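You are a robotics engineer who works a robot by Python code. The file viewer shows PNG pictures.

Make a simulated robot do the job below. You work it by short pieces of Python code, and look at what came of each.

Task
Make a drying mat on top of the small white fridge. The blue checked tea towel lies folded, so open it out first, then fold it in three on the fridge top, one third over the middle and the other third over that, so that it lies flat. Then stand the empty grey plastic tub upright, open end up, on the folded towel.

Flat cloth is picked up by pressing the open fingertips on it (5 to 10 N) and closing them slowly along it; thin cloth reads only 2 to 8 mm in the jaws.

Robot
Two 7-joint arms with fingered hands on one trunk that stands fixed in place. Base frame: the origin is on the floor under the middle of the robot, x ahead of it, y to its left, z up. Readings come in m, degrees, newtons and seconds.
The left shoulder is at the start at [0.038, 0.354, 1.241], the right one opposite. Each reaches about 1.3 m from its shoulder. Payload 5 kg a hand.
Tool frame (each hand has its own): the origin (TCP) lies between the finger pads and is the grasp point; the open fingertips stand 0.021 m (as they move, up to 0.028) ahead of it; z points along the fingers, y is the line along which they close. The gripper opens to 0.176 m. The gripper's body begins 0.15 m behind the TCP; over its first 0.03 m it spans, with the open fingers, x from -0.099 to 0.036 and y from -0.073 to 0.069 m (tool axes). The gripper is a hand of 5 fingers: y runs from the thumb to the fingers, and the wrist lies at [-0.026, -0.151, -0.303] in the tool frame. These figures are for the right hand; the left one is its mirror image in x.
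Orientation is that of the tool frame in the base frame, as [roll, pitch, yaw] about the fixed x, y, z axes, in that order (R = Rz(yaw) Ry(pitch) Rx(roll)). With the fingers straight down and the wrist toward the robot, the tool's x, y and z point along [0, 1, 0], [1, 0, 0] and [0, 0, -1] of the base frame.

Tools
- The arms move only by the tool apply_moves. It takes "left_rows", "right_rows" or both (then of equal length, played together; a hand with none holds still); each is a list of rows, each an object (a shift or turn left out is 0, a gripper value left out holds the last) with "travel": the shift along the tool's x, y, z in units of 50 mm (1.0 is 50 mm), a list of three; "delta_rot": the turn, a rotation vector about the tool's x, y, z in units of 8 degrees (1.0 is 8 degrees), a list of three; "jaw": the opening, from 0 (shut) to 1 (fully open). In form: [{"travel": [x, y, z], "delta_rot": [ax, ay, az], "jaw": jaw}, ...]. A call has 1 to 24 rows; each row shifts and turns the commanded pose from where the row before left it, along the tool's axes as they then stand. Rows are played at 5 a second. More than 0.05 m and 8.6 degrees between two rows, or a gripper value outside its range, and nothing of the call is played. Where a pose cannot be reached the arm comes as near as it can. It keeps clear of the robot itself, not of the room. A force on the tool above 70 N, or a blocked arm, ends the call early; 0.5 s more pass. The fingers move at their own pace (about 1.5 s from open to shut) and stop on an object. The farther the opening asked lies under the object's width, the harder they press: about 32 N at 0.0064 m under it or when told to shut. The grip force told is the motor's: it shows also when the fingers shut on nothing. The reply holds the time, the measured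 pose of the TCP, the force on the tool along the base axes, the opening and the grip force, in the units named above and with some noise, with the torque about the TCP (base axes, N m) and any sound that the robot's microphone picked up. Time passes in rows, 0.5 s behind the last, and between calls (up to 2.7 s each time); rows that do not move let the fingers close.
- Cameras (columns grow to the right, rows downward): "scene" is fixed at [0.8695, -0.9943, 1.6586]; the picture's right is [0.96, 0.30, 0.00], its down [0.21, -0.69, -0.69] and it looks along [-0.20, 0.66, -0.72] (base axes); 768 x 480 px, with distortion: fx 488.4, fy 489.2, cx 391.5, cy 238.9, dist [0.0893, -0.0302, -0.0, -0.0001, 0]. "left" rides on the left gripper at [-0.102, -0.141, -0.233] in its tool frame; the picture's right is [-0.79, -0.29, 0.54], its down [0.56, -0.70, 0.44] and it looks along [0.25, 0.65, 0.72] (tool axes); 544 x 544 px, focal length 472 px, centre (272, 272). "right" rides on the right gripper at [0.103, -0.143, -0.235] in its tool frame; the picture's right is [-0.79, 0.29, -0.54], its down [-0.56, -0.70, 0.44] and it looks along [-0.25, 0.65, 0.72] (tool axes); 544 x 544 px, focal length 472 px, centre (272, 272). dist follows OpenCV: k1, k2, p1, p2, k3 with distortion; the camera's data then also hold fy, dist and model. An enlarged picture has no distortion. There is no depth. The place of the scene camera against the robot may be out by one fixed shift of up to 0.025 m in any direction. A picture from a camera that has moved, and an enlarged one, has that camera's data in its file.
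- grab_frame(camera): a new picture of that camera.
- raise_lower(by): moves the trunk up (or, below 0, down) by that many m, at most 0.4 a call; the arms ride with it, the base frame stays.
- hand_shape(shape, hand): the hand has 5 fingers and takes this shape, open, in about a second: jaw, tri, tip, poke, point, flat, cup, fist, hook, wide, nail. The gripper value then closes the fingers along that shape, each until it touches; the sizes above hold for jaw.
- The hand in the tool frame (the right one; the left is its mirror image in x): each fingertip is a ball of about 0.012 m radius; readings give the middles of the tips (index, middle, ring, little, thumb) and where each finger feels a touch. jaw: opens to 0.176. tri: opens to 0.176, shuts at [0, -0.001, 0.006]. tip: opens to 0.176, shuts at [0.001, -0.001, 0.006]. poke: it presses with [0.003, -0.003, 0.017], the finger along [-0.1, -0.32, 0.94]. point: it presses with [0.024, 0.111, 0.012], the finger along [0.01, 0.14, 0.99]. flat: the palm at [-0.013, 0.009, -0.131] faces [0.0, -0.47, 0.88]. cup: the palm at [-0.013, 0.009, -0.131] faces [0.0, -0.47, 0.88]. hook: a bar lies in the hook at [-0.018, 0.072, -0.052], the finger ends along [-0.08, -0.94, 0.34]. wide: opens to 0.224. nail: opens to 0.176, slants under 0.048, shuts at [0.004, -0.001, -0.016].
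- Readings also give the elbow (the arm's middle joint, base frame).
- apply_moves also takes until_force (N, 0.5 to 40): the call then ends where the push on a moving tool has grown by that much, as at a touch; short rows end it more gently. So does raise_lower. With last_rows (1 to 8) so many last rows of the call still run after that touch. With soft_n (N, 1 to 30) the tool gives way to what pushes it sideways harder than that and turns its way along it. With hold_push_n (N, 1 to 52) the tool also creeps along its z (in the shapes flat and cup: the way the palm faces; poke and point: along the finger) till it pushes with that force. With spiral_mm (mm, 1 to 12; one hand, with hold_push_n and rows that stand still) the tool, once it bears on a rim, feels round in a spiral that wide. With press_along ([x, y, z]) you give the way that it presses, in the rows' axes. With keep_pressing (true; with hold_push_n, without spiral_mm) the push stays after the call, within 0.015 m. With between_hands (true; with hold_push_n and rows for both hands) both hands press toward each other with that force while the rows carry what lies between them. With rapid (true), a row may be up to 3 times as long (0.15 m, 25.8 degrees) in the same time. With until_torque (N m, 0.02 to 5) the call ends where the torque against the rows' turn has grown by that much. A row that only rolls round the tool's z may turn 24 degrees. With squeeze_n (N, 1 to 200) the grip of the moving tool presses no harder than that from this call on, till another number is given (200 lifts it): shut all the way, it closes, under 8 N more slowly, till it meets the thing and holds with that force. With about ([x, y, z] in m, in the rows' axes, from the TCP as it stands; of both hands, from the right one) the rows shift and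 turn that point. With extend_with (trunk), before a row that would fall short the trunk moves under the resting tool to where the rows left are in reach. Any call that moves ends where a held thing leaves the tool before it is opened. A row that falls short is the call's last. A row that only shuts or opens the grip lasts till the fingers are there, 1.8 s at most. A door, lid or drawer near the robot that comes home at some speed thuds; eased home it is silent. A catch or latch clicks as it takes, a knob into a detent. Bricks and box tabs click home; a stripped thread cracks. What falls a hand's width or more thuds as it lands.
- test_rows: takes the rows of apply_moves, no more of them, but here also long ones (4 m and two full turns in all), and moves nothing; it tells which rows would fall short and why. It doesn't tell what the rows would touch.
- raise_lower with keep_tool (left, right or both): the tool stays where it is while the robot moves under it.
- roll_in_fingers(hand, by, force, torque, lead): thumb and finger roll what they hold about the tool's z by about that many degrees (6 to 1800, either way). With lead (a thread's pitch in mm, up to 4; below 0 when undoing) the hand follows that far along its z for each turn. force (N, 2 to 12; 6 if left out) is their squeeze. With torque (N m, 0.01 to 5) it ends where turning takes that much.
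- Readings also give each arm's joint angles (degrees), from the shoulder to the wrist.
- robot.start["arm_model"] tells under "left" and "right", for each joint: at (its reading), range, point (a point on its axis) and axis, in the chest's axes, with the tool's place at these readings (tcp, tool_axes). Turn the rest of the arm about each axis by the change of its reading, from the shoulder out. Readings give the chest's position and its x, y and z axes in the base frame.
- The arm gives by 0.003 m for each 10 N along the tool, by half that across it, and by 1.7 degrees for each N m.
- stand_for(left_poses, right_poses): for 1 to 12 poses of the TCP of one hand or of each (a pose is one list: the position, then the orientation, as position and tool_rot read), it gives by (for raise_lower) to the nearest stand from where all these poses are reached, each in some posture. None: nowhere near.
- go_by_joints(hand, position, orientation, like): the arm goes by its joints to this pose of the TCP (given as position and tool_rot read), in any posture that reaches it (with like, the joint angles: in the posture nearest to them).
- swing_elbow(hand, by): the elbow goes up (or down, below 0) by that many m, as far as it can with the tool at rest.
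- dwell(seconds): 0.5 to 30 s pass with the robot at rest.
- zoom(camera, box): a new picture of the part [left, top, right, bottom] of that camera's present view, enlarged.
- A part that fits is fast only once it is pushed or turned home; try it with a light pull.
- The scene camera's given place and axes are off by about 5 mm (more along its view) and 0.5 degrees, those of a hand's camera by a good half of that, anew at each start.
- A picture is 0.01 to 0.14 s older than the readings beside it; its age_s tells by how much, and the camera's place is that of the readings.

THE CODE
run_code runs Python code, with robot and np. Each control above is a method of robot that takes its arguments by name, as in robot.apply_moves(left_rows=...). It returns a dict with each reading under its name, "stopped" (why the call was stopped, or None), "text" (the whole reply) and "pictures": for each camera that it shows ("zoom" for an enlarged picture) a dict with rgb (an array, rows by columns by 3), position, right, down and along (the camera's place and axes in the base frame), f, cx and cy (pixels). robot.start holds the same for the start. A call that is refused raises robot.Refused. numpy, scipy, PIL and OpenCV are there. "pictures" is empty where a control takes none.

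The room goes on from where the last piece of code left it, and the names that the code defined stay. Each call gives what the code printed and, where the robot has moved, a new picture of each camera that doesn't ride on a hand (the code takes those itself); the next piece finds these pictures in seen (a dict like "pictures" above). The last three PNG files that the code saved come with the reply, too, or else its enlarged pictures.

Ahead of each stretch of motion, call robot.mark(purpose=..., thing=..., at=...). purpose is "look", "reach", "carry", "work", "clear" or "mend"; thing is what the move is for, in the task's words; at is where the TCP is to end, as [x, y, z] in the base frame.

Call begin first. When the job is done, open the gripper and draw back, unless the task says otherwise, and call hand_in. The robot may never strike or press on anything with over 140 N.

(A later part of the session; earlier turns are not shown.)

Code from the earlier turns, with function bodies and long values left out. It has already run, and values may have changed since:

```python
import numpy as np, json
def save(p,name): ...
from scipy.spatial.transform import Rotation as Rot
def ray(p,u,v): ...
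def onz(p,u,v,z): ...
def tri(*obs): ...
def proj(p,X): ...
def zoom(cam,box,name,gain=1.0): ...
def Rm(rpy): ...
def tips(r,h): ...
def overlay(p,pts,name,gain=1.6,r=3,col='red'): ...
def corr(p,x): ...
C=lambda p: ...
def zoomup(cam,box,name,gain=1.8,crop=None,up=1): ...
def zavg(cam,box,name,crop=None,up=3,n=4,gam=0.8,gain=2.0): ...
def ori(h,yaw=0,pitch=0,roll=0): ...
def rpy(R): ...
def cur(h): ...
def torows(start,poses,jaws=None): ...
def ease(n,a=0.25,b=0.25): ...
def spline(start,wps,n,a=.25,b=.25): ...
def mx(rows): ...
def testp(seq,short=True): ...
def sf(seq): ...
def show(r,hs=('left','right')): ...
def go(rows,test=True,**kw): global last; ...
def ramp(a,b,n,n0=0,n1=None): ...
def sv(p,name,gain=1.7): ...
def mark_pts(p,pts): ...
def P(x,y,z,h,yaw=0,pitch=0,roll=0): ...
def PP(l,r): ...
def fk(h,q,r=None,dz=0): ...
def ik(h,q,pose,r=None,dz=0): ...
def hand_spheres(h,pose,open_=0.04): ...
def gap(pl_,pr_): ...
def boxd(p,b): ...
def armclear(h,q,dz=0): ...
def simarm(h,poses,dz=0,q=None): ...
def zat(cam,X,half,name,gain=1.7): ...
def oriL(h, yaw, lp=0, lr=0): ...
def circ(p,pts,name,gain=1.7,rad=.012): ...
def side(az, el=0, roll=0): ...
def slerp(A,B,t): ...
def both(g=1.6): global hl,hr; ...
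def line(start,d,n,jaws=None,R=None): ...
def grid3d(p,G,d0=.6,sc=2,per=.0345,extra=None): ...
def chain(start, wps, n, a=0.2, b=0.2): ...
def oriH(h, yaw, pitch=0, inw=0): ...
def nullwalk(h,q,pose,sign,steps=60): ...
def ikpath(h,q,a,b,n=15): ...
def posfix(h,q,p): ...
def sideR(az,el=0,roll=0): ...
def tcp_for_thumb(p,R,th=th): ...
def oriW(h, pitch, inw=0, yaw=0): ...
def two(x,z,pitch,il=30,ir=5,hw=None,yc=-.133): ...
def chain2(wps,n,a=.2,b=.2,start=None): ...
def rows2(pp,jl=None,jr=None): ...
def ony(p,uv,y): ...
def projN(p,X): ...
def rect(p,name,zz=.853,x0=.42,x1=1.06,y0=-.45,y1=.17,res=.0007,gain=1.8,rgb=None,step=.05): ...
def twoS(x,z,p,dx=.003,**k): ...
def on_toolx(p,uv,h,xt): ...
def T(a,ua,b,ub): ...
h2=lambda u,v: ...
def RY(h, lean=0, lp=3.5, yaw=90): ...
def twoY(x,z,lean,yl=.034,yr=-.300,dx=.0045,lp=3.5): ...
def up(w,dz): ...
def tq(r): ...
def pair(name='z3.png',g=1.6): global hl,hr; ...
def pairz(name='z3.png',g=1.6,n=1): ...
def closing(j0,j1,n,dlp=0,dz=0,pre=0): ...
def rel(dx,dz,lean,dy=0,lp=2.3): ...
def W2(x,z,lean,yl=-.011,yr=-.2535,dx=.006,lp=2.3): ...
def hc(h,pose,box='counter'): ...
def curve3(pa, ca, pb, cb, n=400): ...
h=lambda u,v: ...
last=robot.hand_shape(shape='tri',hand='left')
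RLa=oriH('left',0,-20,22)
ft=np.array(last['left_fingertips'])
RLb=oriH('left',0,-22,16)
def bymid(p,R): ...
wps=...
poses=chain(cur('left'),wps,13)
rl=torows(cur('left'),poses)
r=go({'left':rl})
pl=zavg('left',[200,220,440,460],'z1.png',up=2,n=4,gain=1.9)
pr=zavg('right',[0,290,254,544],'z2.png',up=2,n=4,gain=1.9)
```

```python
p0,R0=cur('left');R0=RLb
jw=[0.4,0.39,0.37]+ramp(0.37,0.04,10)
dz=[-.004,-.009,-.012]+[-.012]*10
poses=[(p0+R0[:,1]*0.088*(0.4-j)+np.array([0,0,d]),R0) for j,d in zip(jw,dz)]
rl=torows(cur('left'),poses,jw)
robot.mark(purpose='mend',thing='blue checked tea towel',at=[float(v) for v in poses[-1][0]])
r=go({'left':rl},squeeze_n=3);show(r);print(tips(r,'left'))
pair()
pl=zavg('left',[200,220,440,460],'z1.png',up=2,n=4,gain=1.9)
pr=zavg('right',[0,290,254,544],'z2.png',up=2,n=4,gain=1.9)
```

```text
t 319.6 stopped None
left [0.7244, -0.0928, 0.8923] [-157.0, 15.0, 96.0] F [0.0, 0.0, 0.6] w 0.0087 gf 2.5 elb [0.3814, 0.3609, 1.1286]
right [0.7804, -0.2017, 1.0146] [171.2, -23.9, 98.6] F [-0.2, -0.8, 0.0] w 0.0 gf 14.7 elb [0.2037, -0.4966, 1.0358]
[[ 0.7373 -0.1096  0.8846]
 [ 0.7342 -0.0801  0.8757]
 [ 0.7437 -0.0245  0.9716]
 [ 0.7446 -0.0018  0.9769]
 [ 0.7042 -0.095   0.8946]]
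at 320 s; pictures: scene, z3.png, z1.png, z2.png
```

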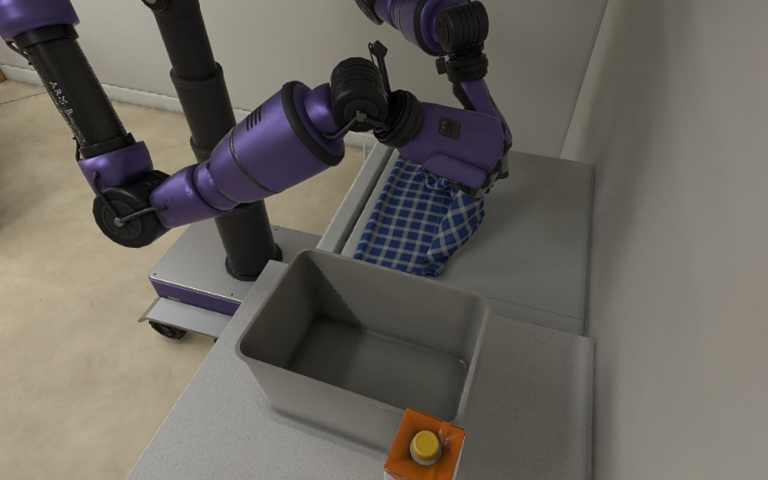

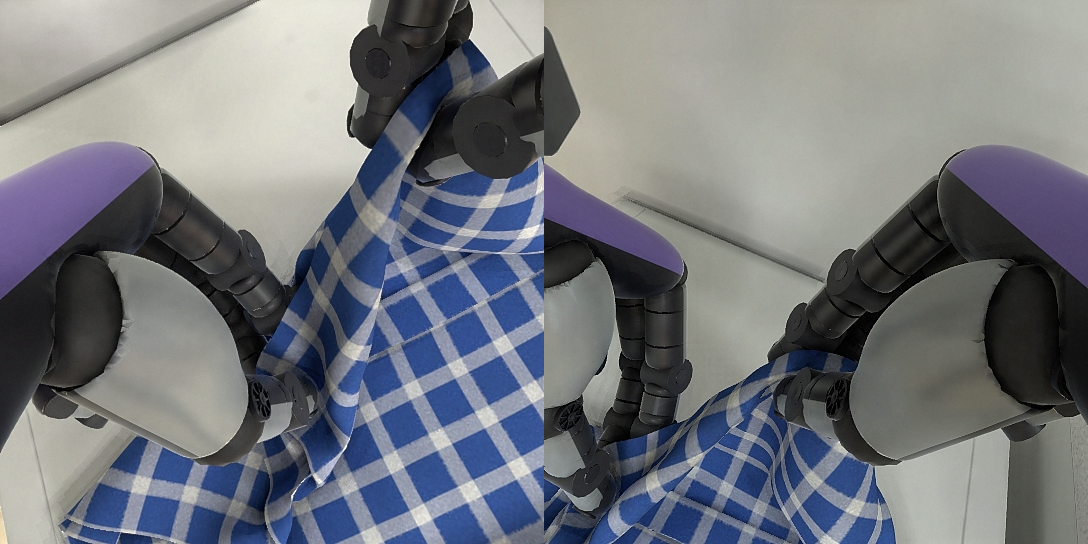

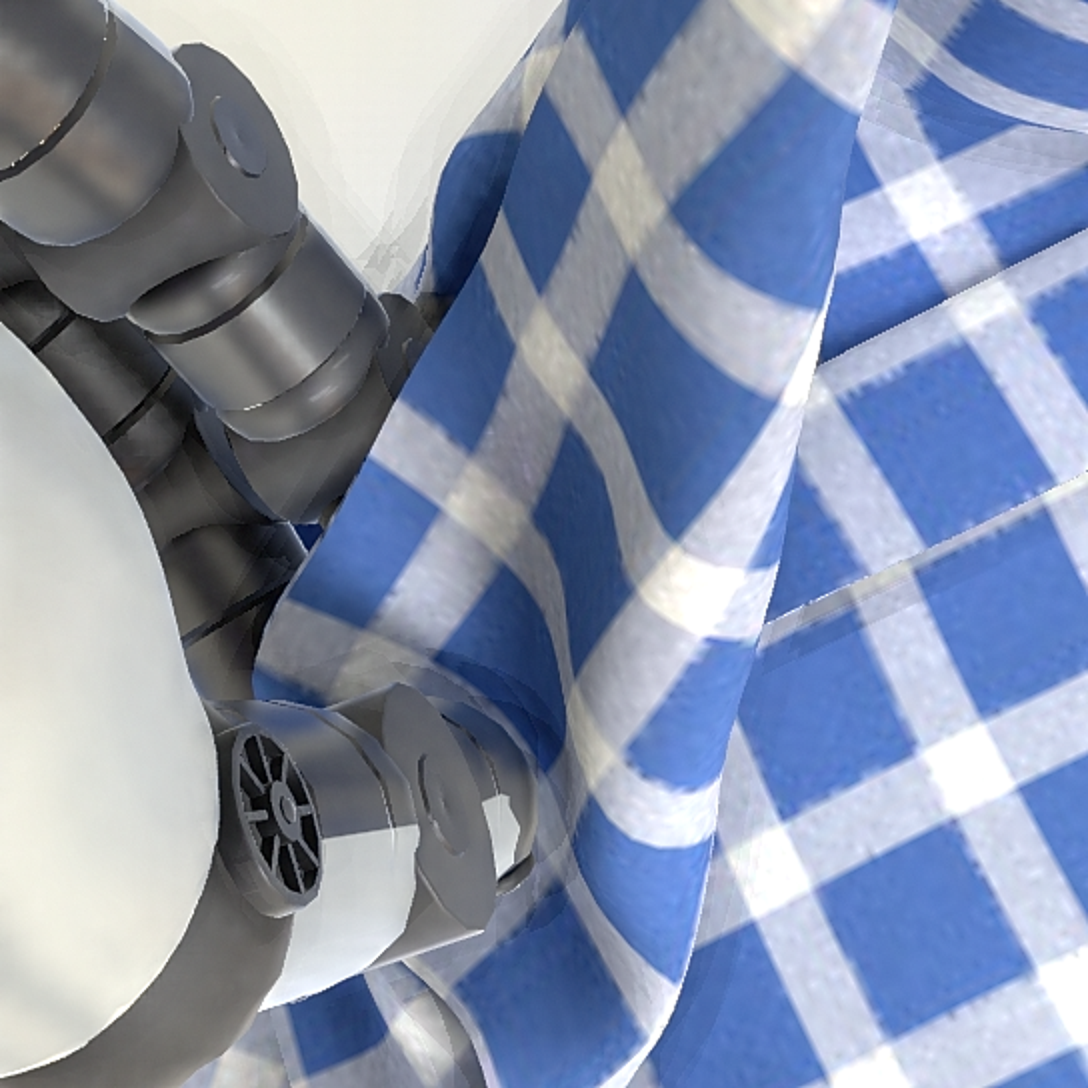

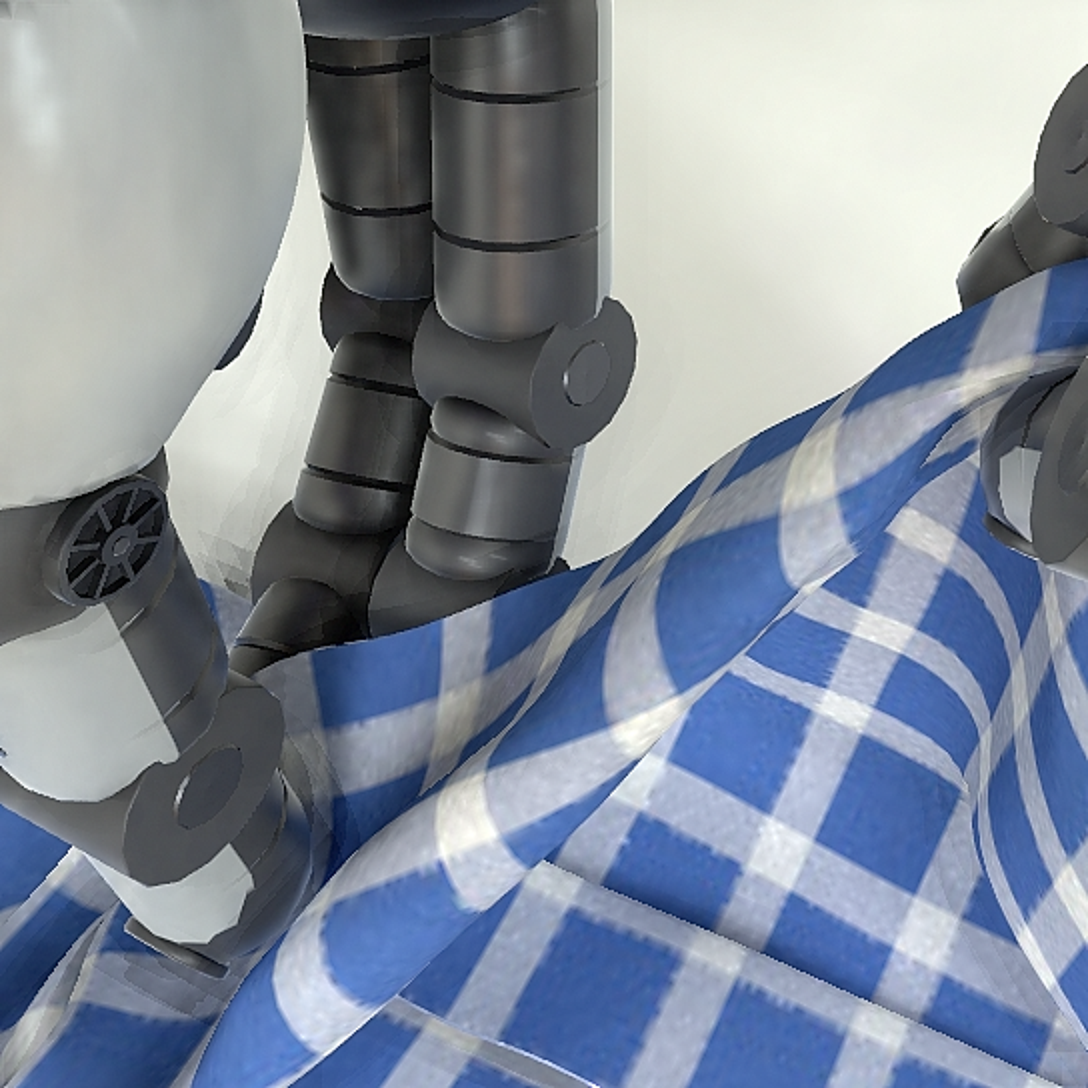

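```python
p0,R0=cur('left')
RLc=oriH('left',5,3,16);RRc=oriH('right',5,5,22)
c0={'left':(p0,R0),'right':cur('right')}
pp=chain2([{'left':(np.array([0.73,-0.075,0.935]),slerp(R0,RLc,.35)),'right':(np.array([0.765,-0.2,1.005]),slerp(cur('right')[1],RRc,.4))},{'left':(np.array([0.735,-0.04,0.985]),RLc),'right':(np.array([0.738,-0.197,0.988]),RRc)}],15)
print(min(gap(a,b) for a,b in zip(pp['left'],pp['right'])))
r=go({'left':[{'jaw':0.0},{'jaw':0.0}]},squeeze_n=8);show(r,('left',))
rows=rows2(pp);print(mx(rows['left']))
robot.mark(purpose='mend',thing='blue checked tea towel',at=[0.735,-0.04,0.985])
r=go(rows);show(r);print(tips(r,'left'))
pair()
pl=zavg('left',[170,230,470,530],'z1.png',up=2,n=4,gain=1.9)
pr=zavg('right',[0,200,300,500],'z2.png',up=2,n=4,gain=1.9)
```

```text
0.05369118702515117
t 320.9 stopped None
left [0.7247, -0.0933, 0.8922] [-157.1, 15.0, 96.0] F [0.2, -0.5, 0.1] w 0.0072 gf 7.8 elb [0.3814, 0.3609, 1.1286]
(np.float64(0.2), np.float64(0.17))
t 324.5 stopped None
left [0.7333, -0.0387, 0.9862] [-157.8, 29.6, 96.8] F [0.5, -0.3, 0.3] w 0.0071 gf 7.9 elb [0.3524, 0.4416, 1.1126]
right [0.7388, -0.1977, 0.9887] [-162.5, -6.2, 94.1] F [-0.2, -0.2, -0.2] w 0.0 gf 15.0 elb [0.3258, -0.4663, 1.0944]
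[[ 0.7421 -0.0555  0.9844]
 [ 0.7405 -0.0276  0.9715]
 [ 0.758   0.0567  1.0591]
 [ 0.7577  0.0791  1.056 ]
 [ 0.7209 -0.0387  0.9884]]
at 325 s; pictures: scene, z3.png, z1.png, z2.png
```

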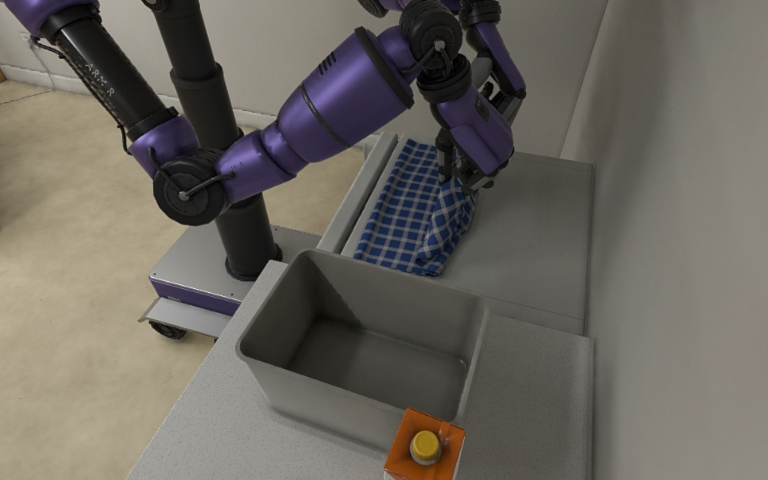

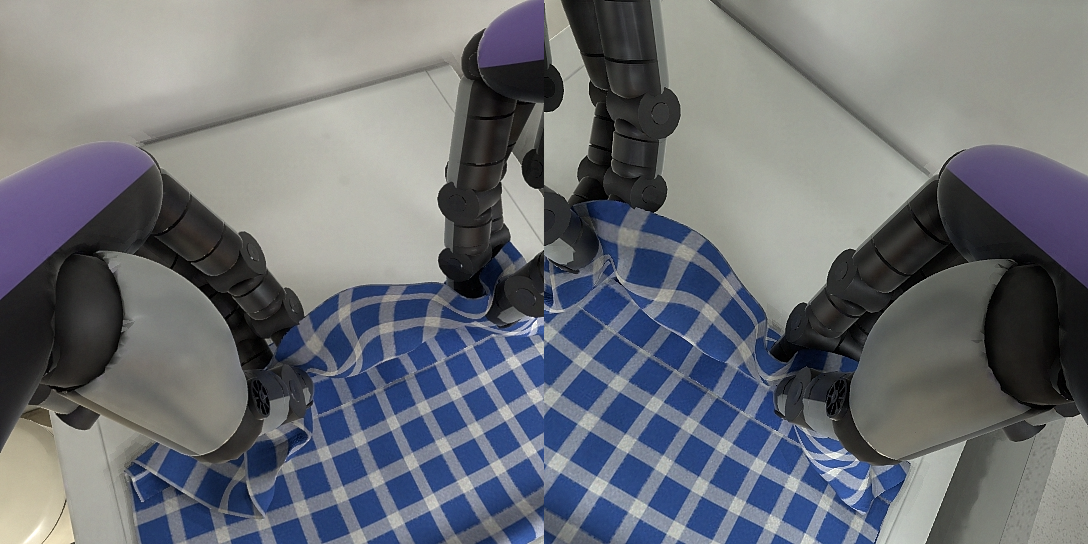

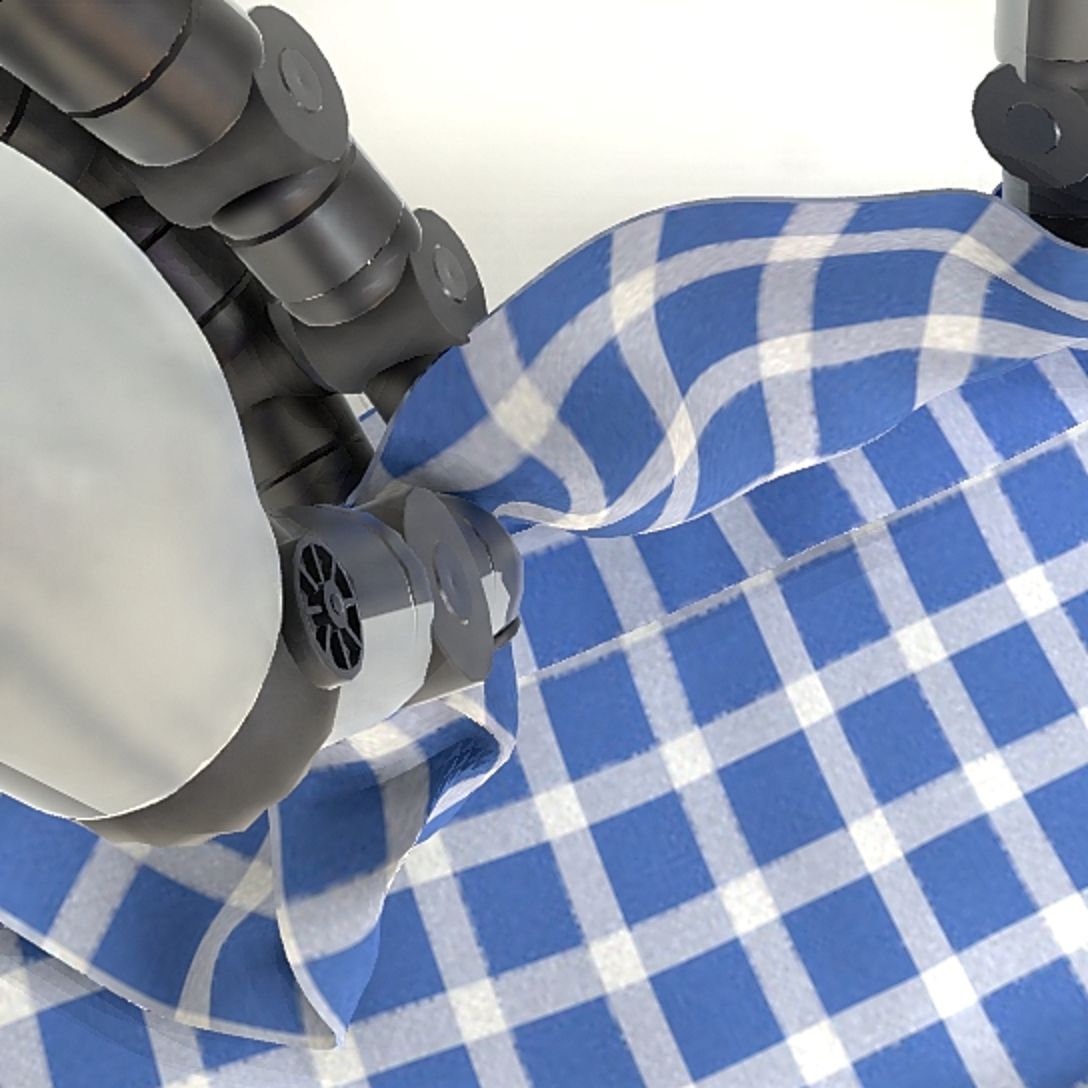

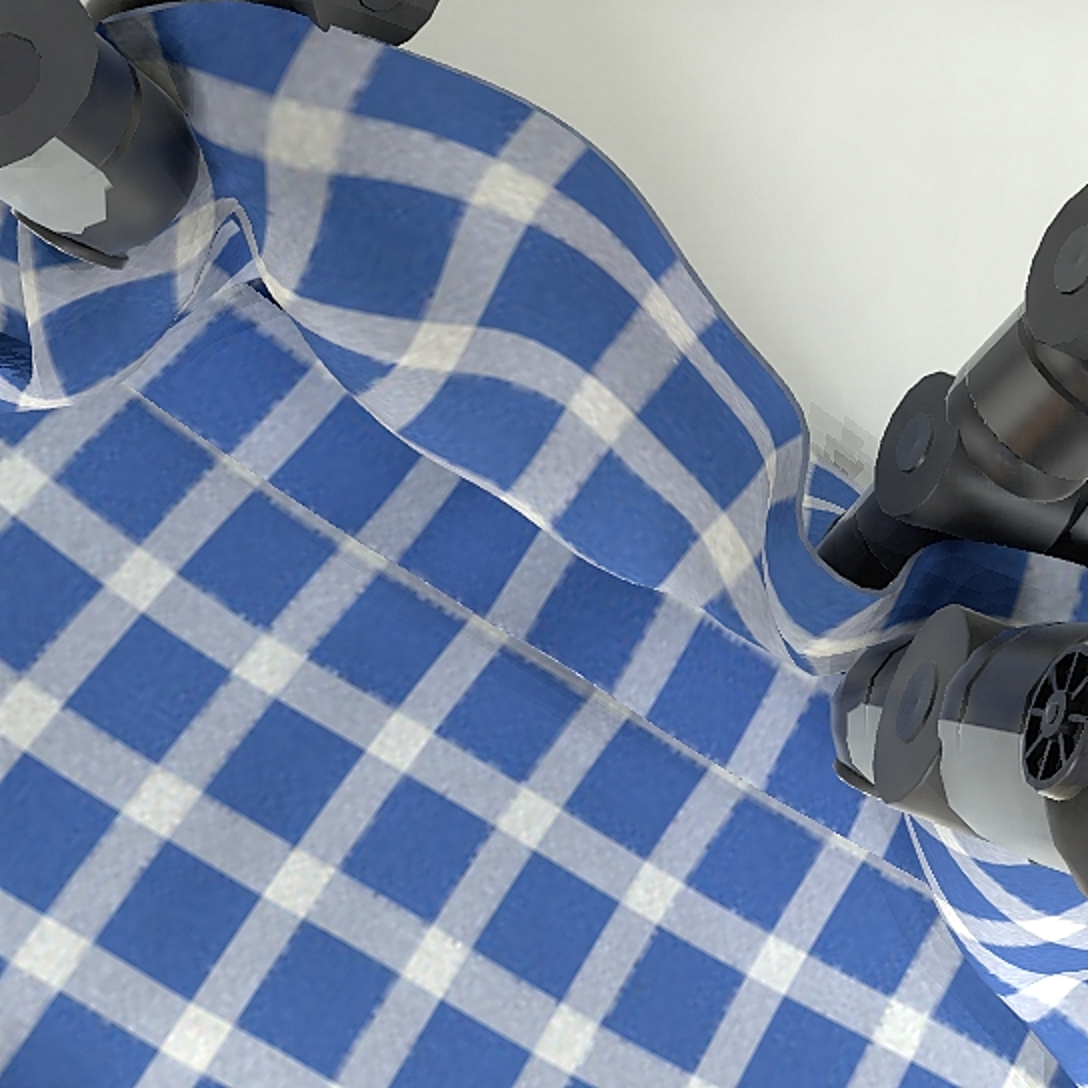

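```python
import types
used={}
for nm,f in list(globals().items()):
    if isinstance(f,types.FunctionType) and f.__globals__ is globals():
        names=set(f.__code__.co_names)
        for c in f.__code__.co_consts:
            if isinstance(c,types.CodeType): names|=set(c.co_names)
        for g in names:
            if g in globals() and not callable(globals()[g]) and not isinstance(globals()[g],types.ModuleType): used.setdefault(g,[]).append(nm)
print(used)
```

```text
{'robot': ['zoom', 'zoomup', 'zavg', 'pair', 'testp', 'sf', 'go', 'zat', 'both', 'f'], 'XC': ['C'], 'R0': ['ori'], 'last': ['cur', 'go', 'fk', 'simarm'], 'hr': ['pair', 'both', 'f'], 'hl': ['pair', 'both', 'f'], 'AM': ['fk', 'ik', 'nullwalk', 'posfix'], 'BOX': ['armclear', 'hc'], 'x': ['grid3d'], 'HW': ['two'], 'ini': ['rel'], 'ft': ['bymid']}
at 325 s; pictures: none, as the robot has not moved
```

```python
R0=np.array([[0,1,0],[1,0,0],[0,0,-1.]])
print(np.round(Rot.from_matrix(oriH('left',0,-22,16)).as_euler('xyz',degrees=True),1),np.round(Rot.from_matrix(oriH('right',5,8,24)).as_euler('xyz',degrees=True),1))
RLc=oriH('left',3,5,14);RRc=oriH('right',3,5,16)
pp=chain2([{'left':(np.array([0.73,-0.014,0.99]),RLc),'right':(np.array([0.73,-0.198,0.99]),RRc)}],9)
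g_=min(gap(a,b) for a,b in zip(pp['left'],pp['right']));print(g_)
assert g_>0.03
robot.mark(purpose='mend',thing='blue checked tea towel',at=[0.73,0.025,0.99])
r=go(rows2(pp));show(r)
pair()
pl=zavg('left',[170,230,470,530],'z1.png',up=2,n=4,gain=1.9)
pr=zavg('right',[0,150,300,450],'z2.png',up=2,n=4,gain=1.9)
```

```text
[-157.2   14.8   96.1] [171.3 -23.8  98.5]
0.05109716777194293
t 327.0 stopped None
left [0.7304, -0.0135, 0.989] [174.6, 14.2, 86.1] F [0.4, 0.1, 0.2] w 0.0071 gf 8.2 elb [0.3336, 0.4733, 1.1008]
right [0.7291, -0.1964, 0.9901] [174.5, -15.5, 94.7] F [-0.4, 0.2, 0.4] w 0.0 gf 15.3 elb [0.1908, -0.5042, 1.0333]
at 328 s; pictures: scene, z3.png, z1.png, z2.png
```

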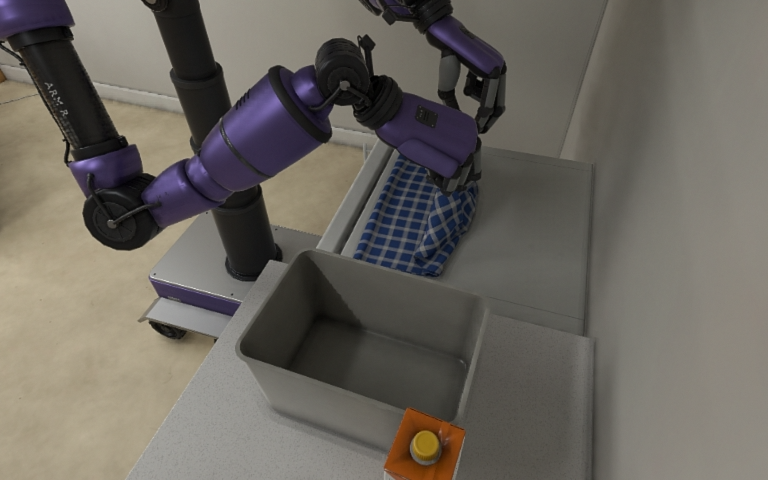

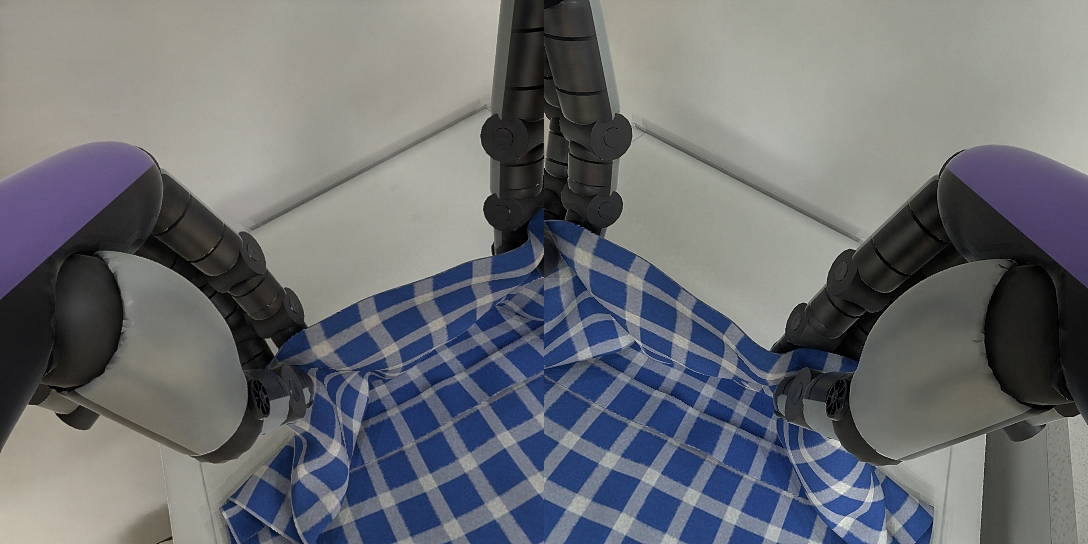

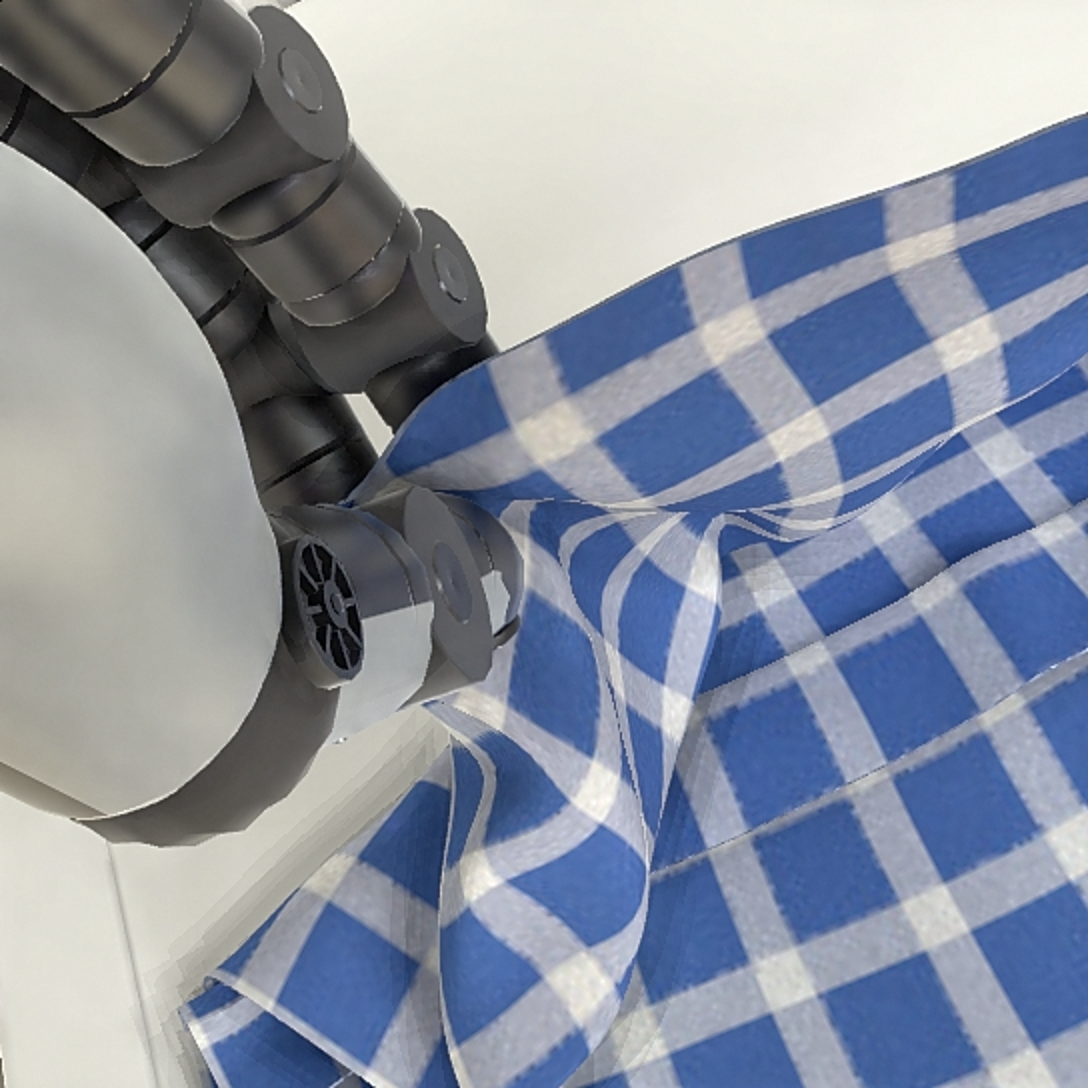

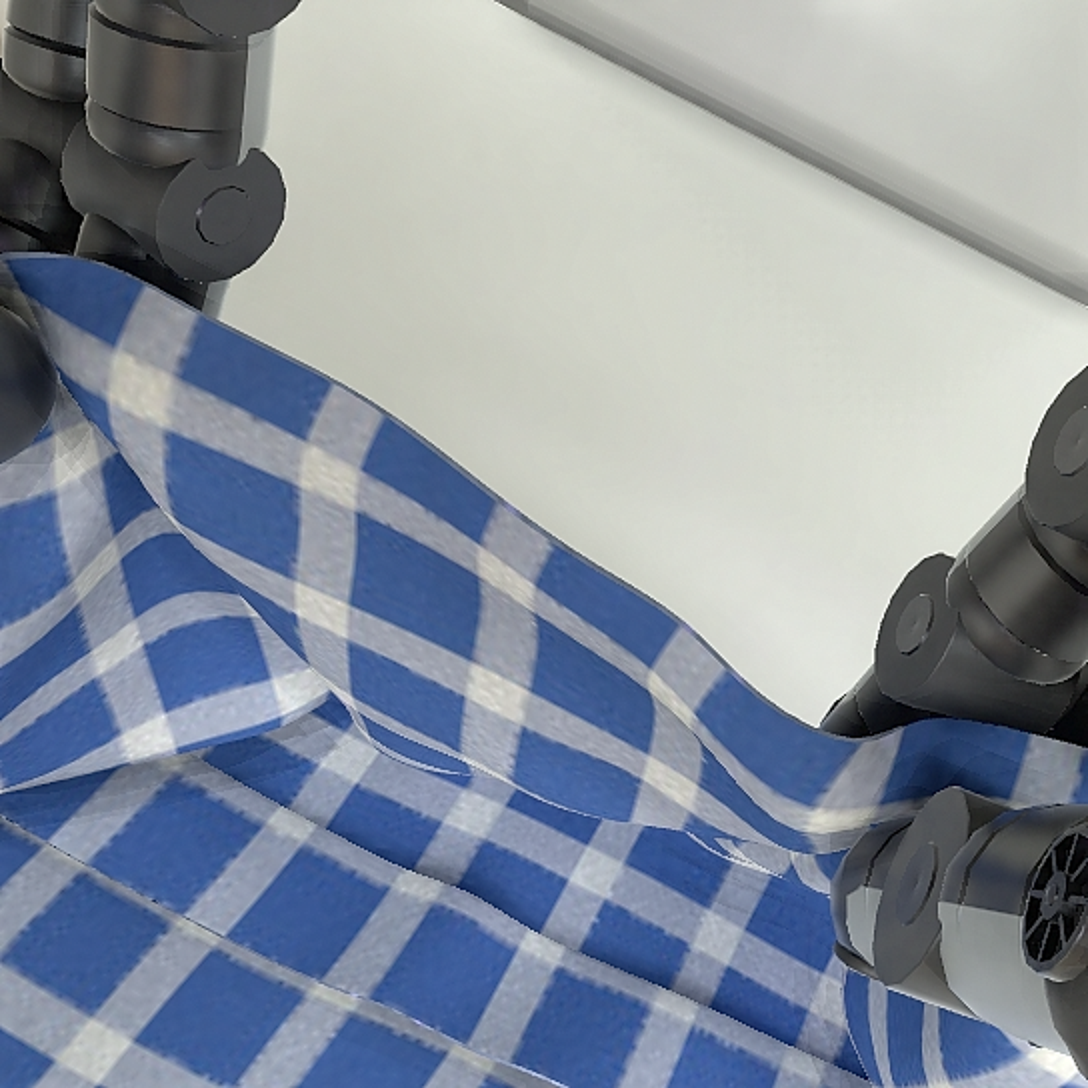

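```python
rl=line(cur('left'),[0,0.04,0],8,[0.0]*8)
r=go({'left':rl},squeeze_n=1,until_force=8);show(r);print(r['left_fingertips'])
pair()
pl=zavg('left',[170,260,454,544],'z1.png',up=2,n=4,gain=1.9)
pr=zavg('right',[0,150,300,450],'z2.png',up=2,n=4,gain=1.9)
```

```text
t 329.6 stopped stopped in row 5 (left hand): the held thing left the tool; the commanded pose is now the measured one
left [0.7316, 0.0004, 0.9902] [175.0, 14.4, 86.0] F [0.9, -0.2, -0.2] w 0.0 gf 1.4 elb [0.3275, 0.4802, 1.1031]
right [0.7302, -0.1962, 0.9897] [174.8, -15.6, 94.6] F [-0.3, -0.7, -0.2] w 0.0 gf 14.8 elb [0.1912, -0.5033, 1.0347]
[[-0.0147, 0.0077, 0.0074], [0.0161, 0.0095, 0.007], [0.0442, -0.0121, -0.0963], [0.0627, -0.0152, -0.108], [0.0008, -0.013, 0.0045]]
at 331 s; pictures: scene, z3.png, z1.png, z2.png
```

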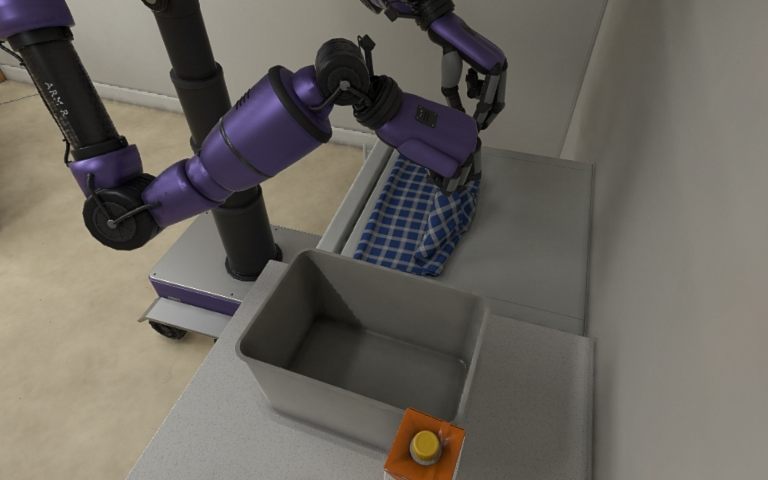

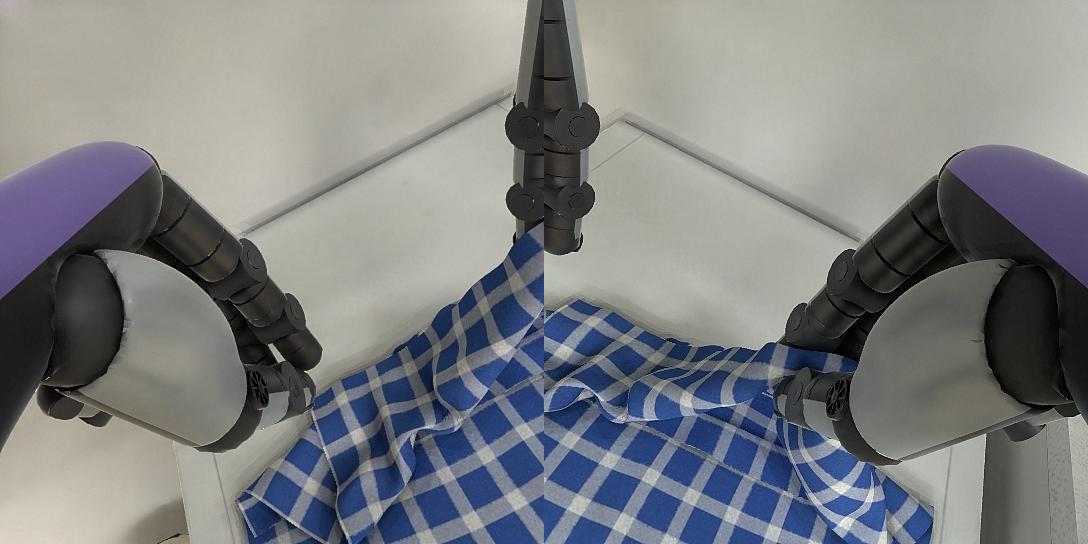

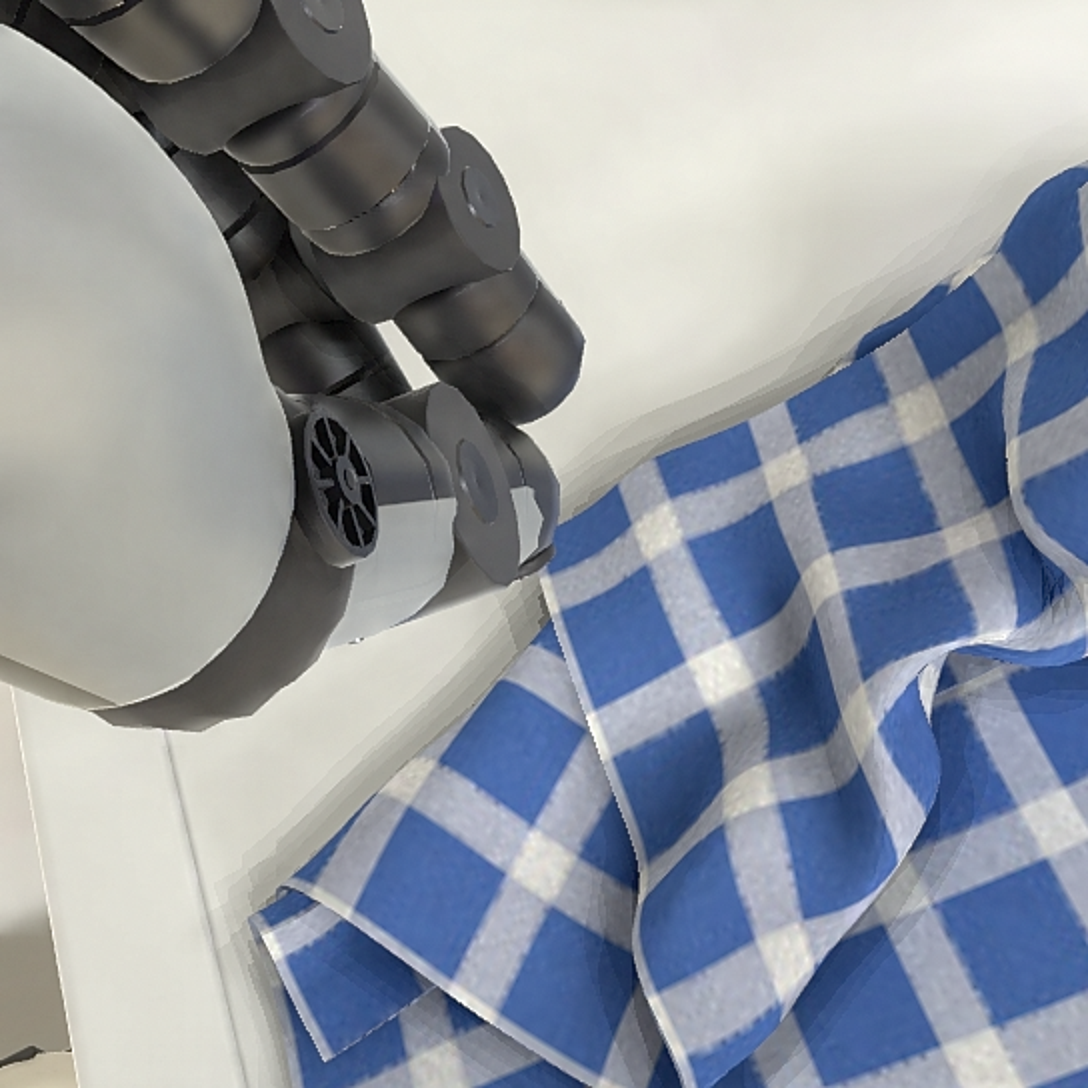

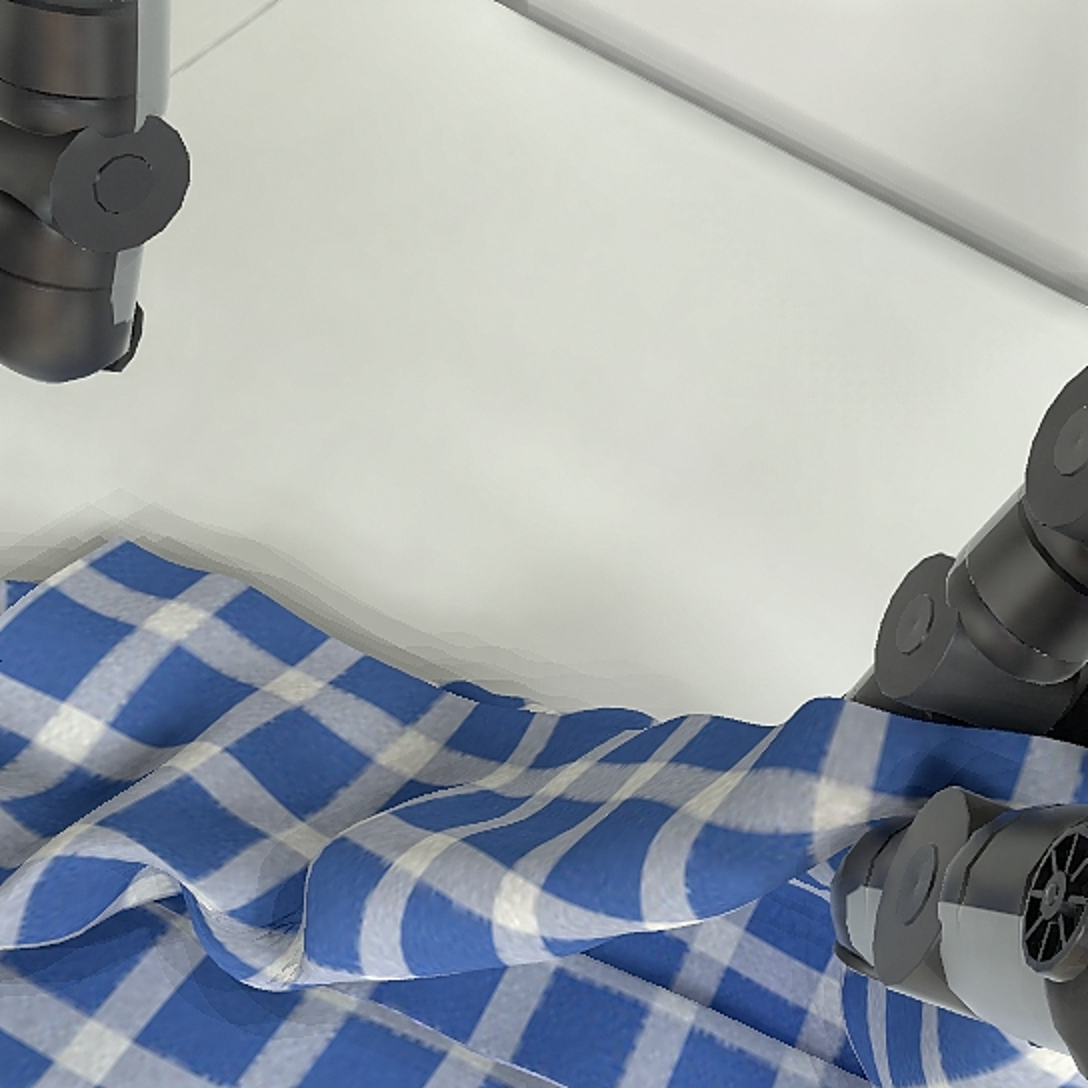

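```python
for nm,a,b in [('s1a',(618,485),(210,572)),('s1b',(655,460),(250,587)),('s2a',(748,420),(330,637)),('s2b',(787,402),(362,653)),('s3a',(872,352),(447,690)),('s3b',(908,330),(478,703)),('s4a',(972,275),(530,712)),
 ('s1r1',(657,530),(175,620)),('s2r1',(785,470),(295,688)),('s3r1',(918,412),(408,755)),('s1r2',(720,672),(68,740)),('s2r2',(818,575),(195,757)),('s3r2',(965,535),(298,842)),('s0r1',(548,585),(75,570))]:
    print(nm,T(pl,h(*a),pr,h(*b)))
for z in (.86,.87,.88,.89): print(z,onz(pr,*h(127,541),z))
pl2=zavg('left',[200,300,444,544],'z1.png',up=2,n=4,gain=1.9)
pr2=zavg('right',[0,270,180,450],'z2.png',up=2,n=4,gain=1.9)
ps=C(zavg('scene',[370,110,530,290],'z3.png',up=2,n=5,gain=1.8))
```

```text
s1a (array([ 0.7879, -0.0193,  0.8528]), np.float64(0.0021))
s1b (array([ 0.789 , -0.0296,  0.8533]), np.float64(0.0022))
s2a (array([ 0.7873, -0.053 ,  0.8528]), np.float64(0.0027))
s2b (array([ 0.7854, -0.0626,  0.8557]), np.float64(0.0023))
s3a (array([ 0.7865, -0.0852,  0.8564]), np.float64(0.0024))
s3b (array([ 0.7847, -0.0942,  0.8607]), np.float64(0.0026))
s4a (array([ 0.7779, -0.1092,  0.8797]), np.float64(0.0033))
s1r1 (array([ 0.77  , -0.0229,  0.8576]), np.float64(0.0031))
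s2r1 (array([ 0.7708, -0.0546,  0.8538]), np.float64(0.0036))
s3r1 (array([ 0.7678, -0.0866,  0.8553]), np.float64(0.0038))
s1r2 (array([ 0.7359, -0.0214,  0.8522]), np.float64(0.005))
s2r2 (array([ 0.7413, -0.0492,  0.8611]), np.float64(0.0045))
s3r2 (array([ 0.7342, -0.0797,  0.8621]), np.float64(0.0047))
s0r1 (array([0.7714, 0.0047, 0.855 ]), np.float64(0.0032))
0.86 [ 0.7798 -0.0019  0.86  ]
0.87 [ 0.7739 -0.0065  0.87  ]
0.88 [ 0.7681 -0.011   0.88  ]
0.89 [ 0.7622 -0.0156  0.89  ]
at 331 s; pictures: z1.png, z2.png, z3.png
```

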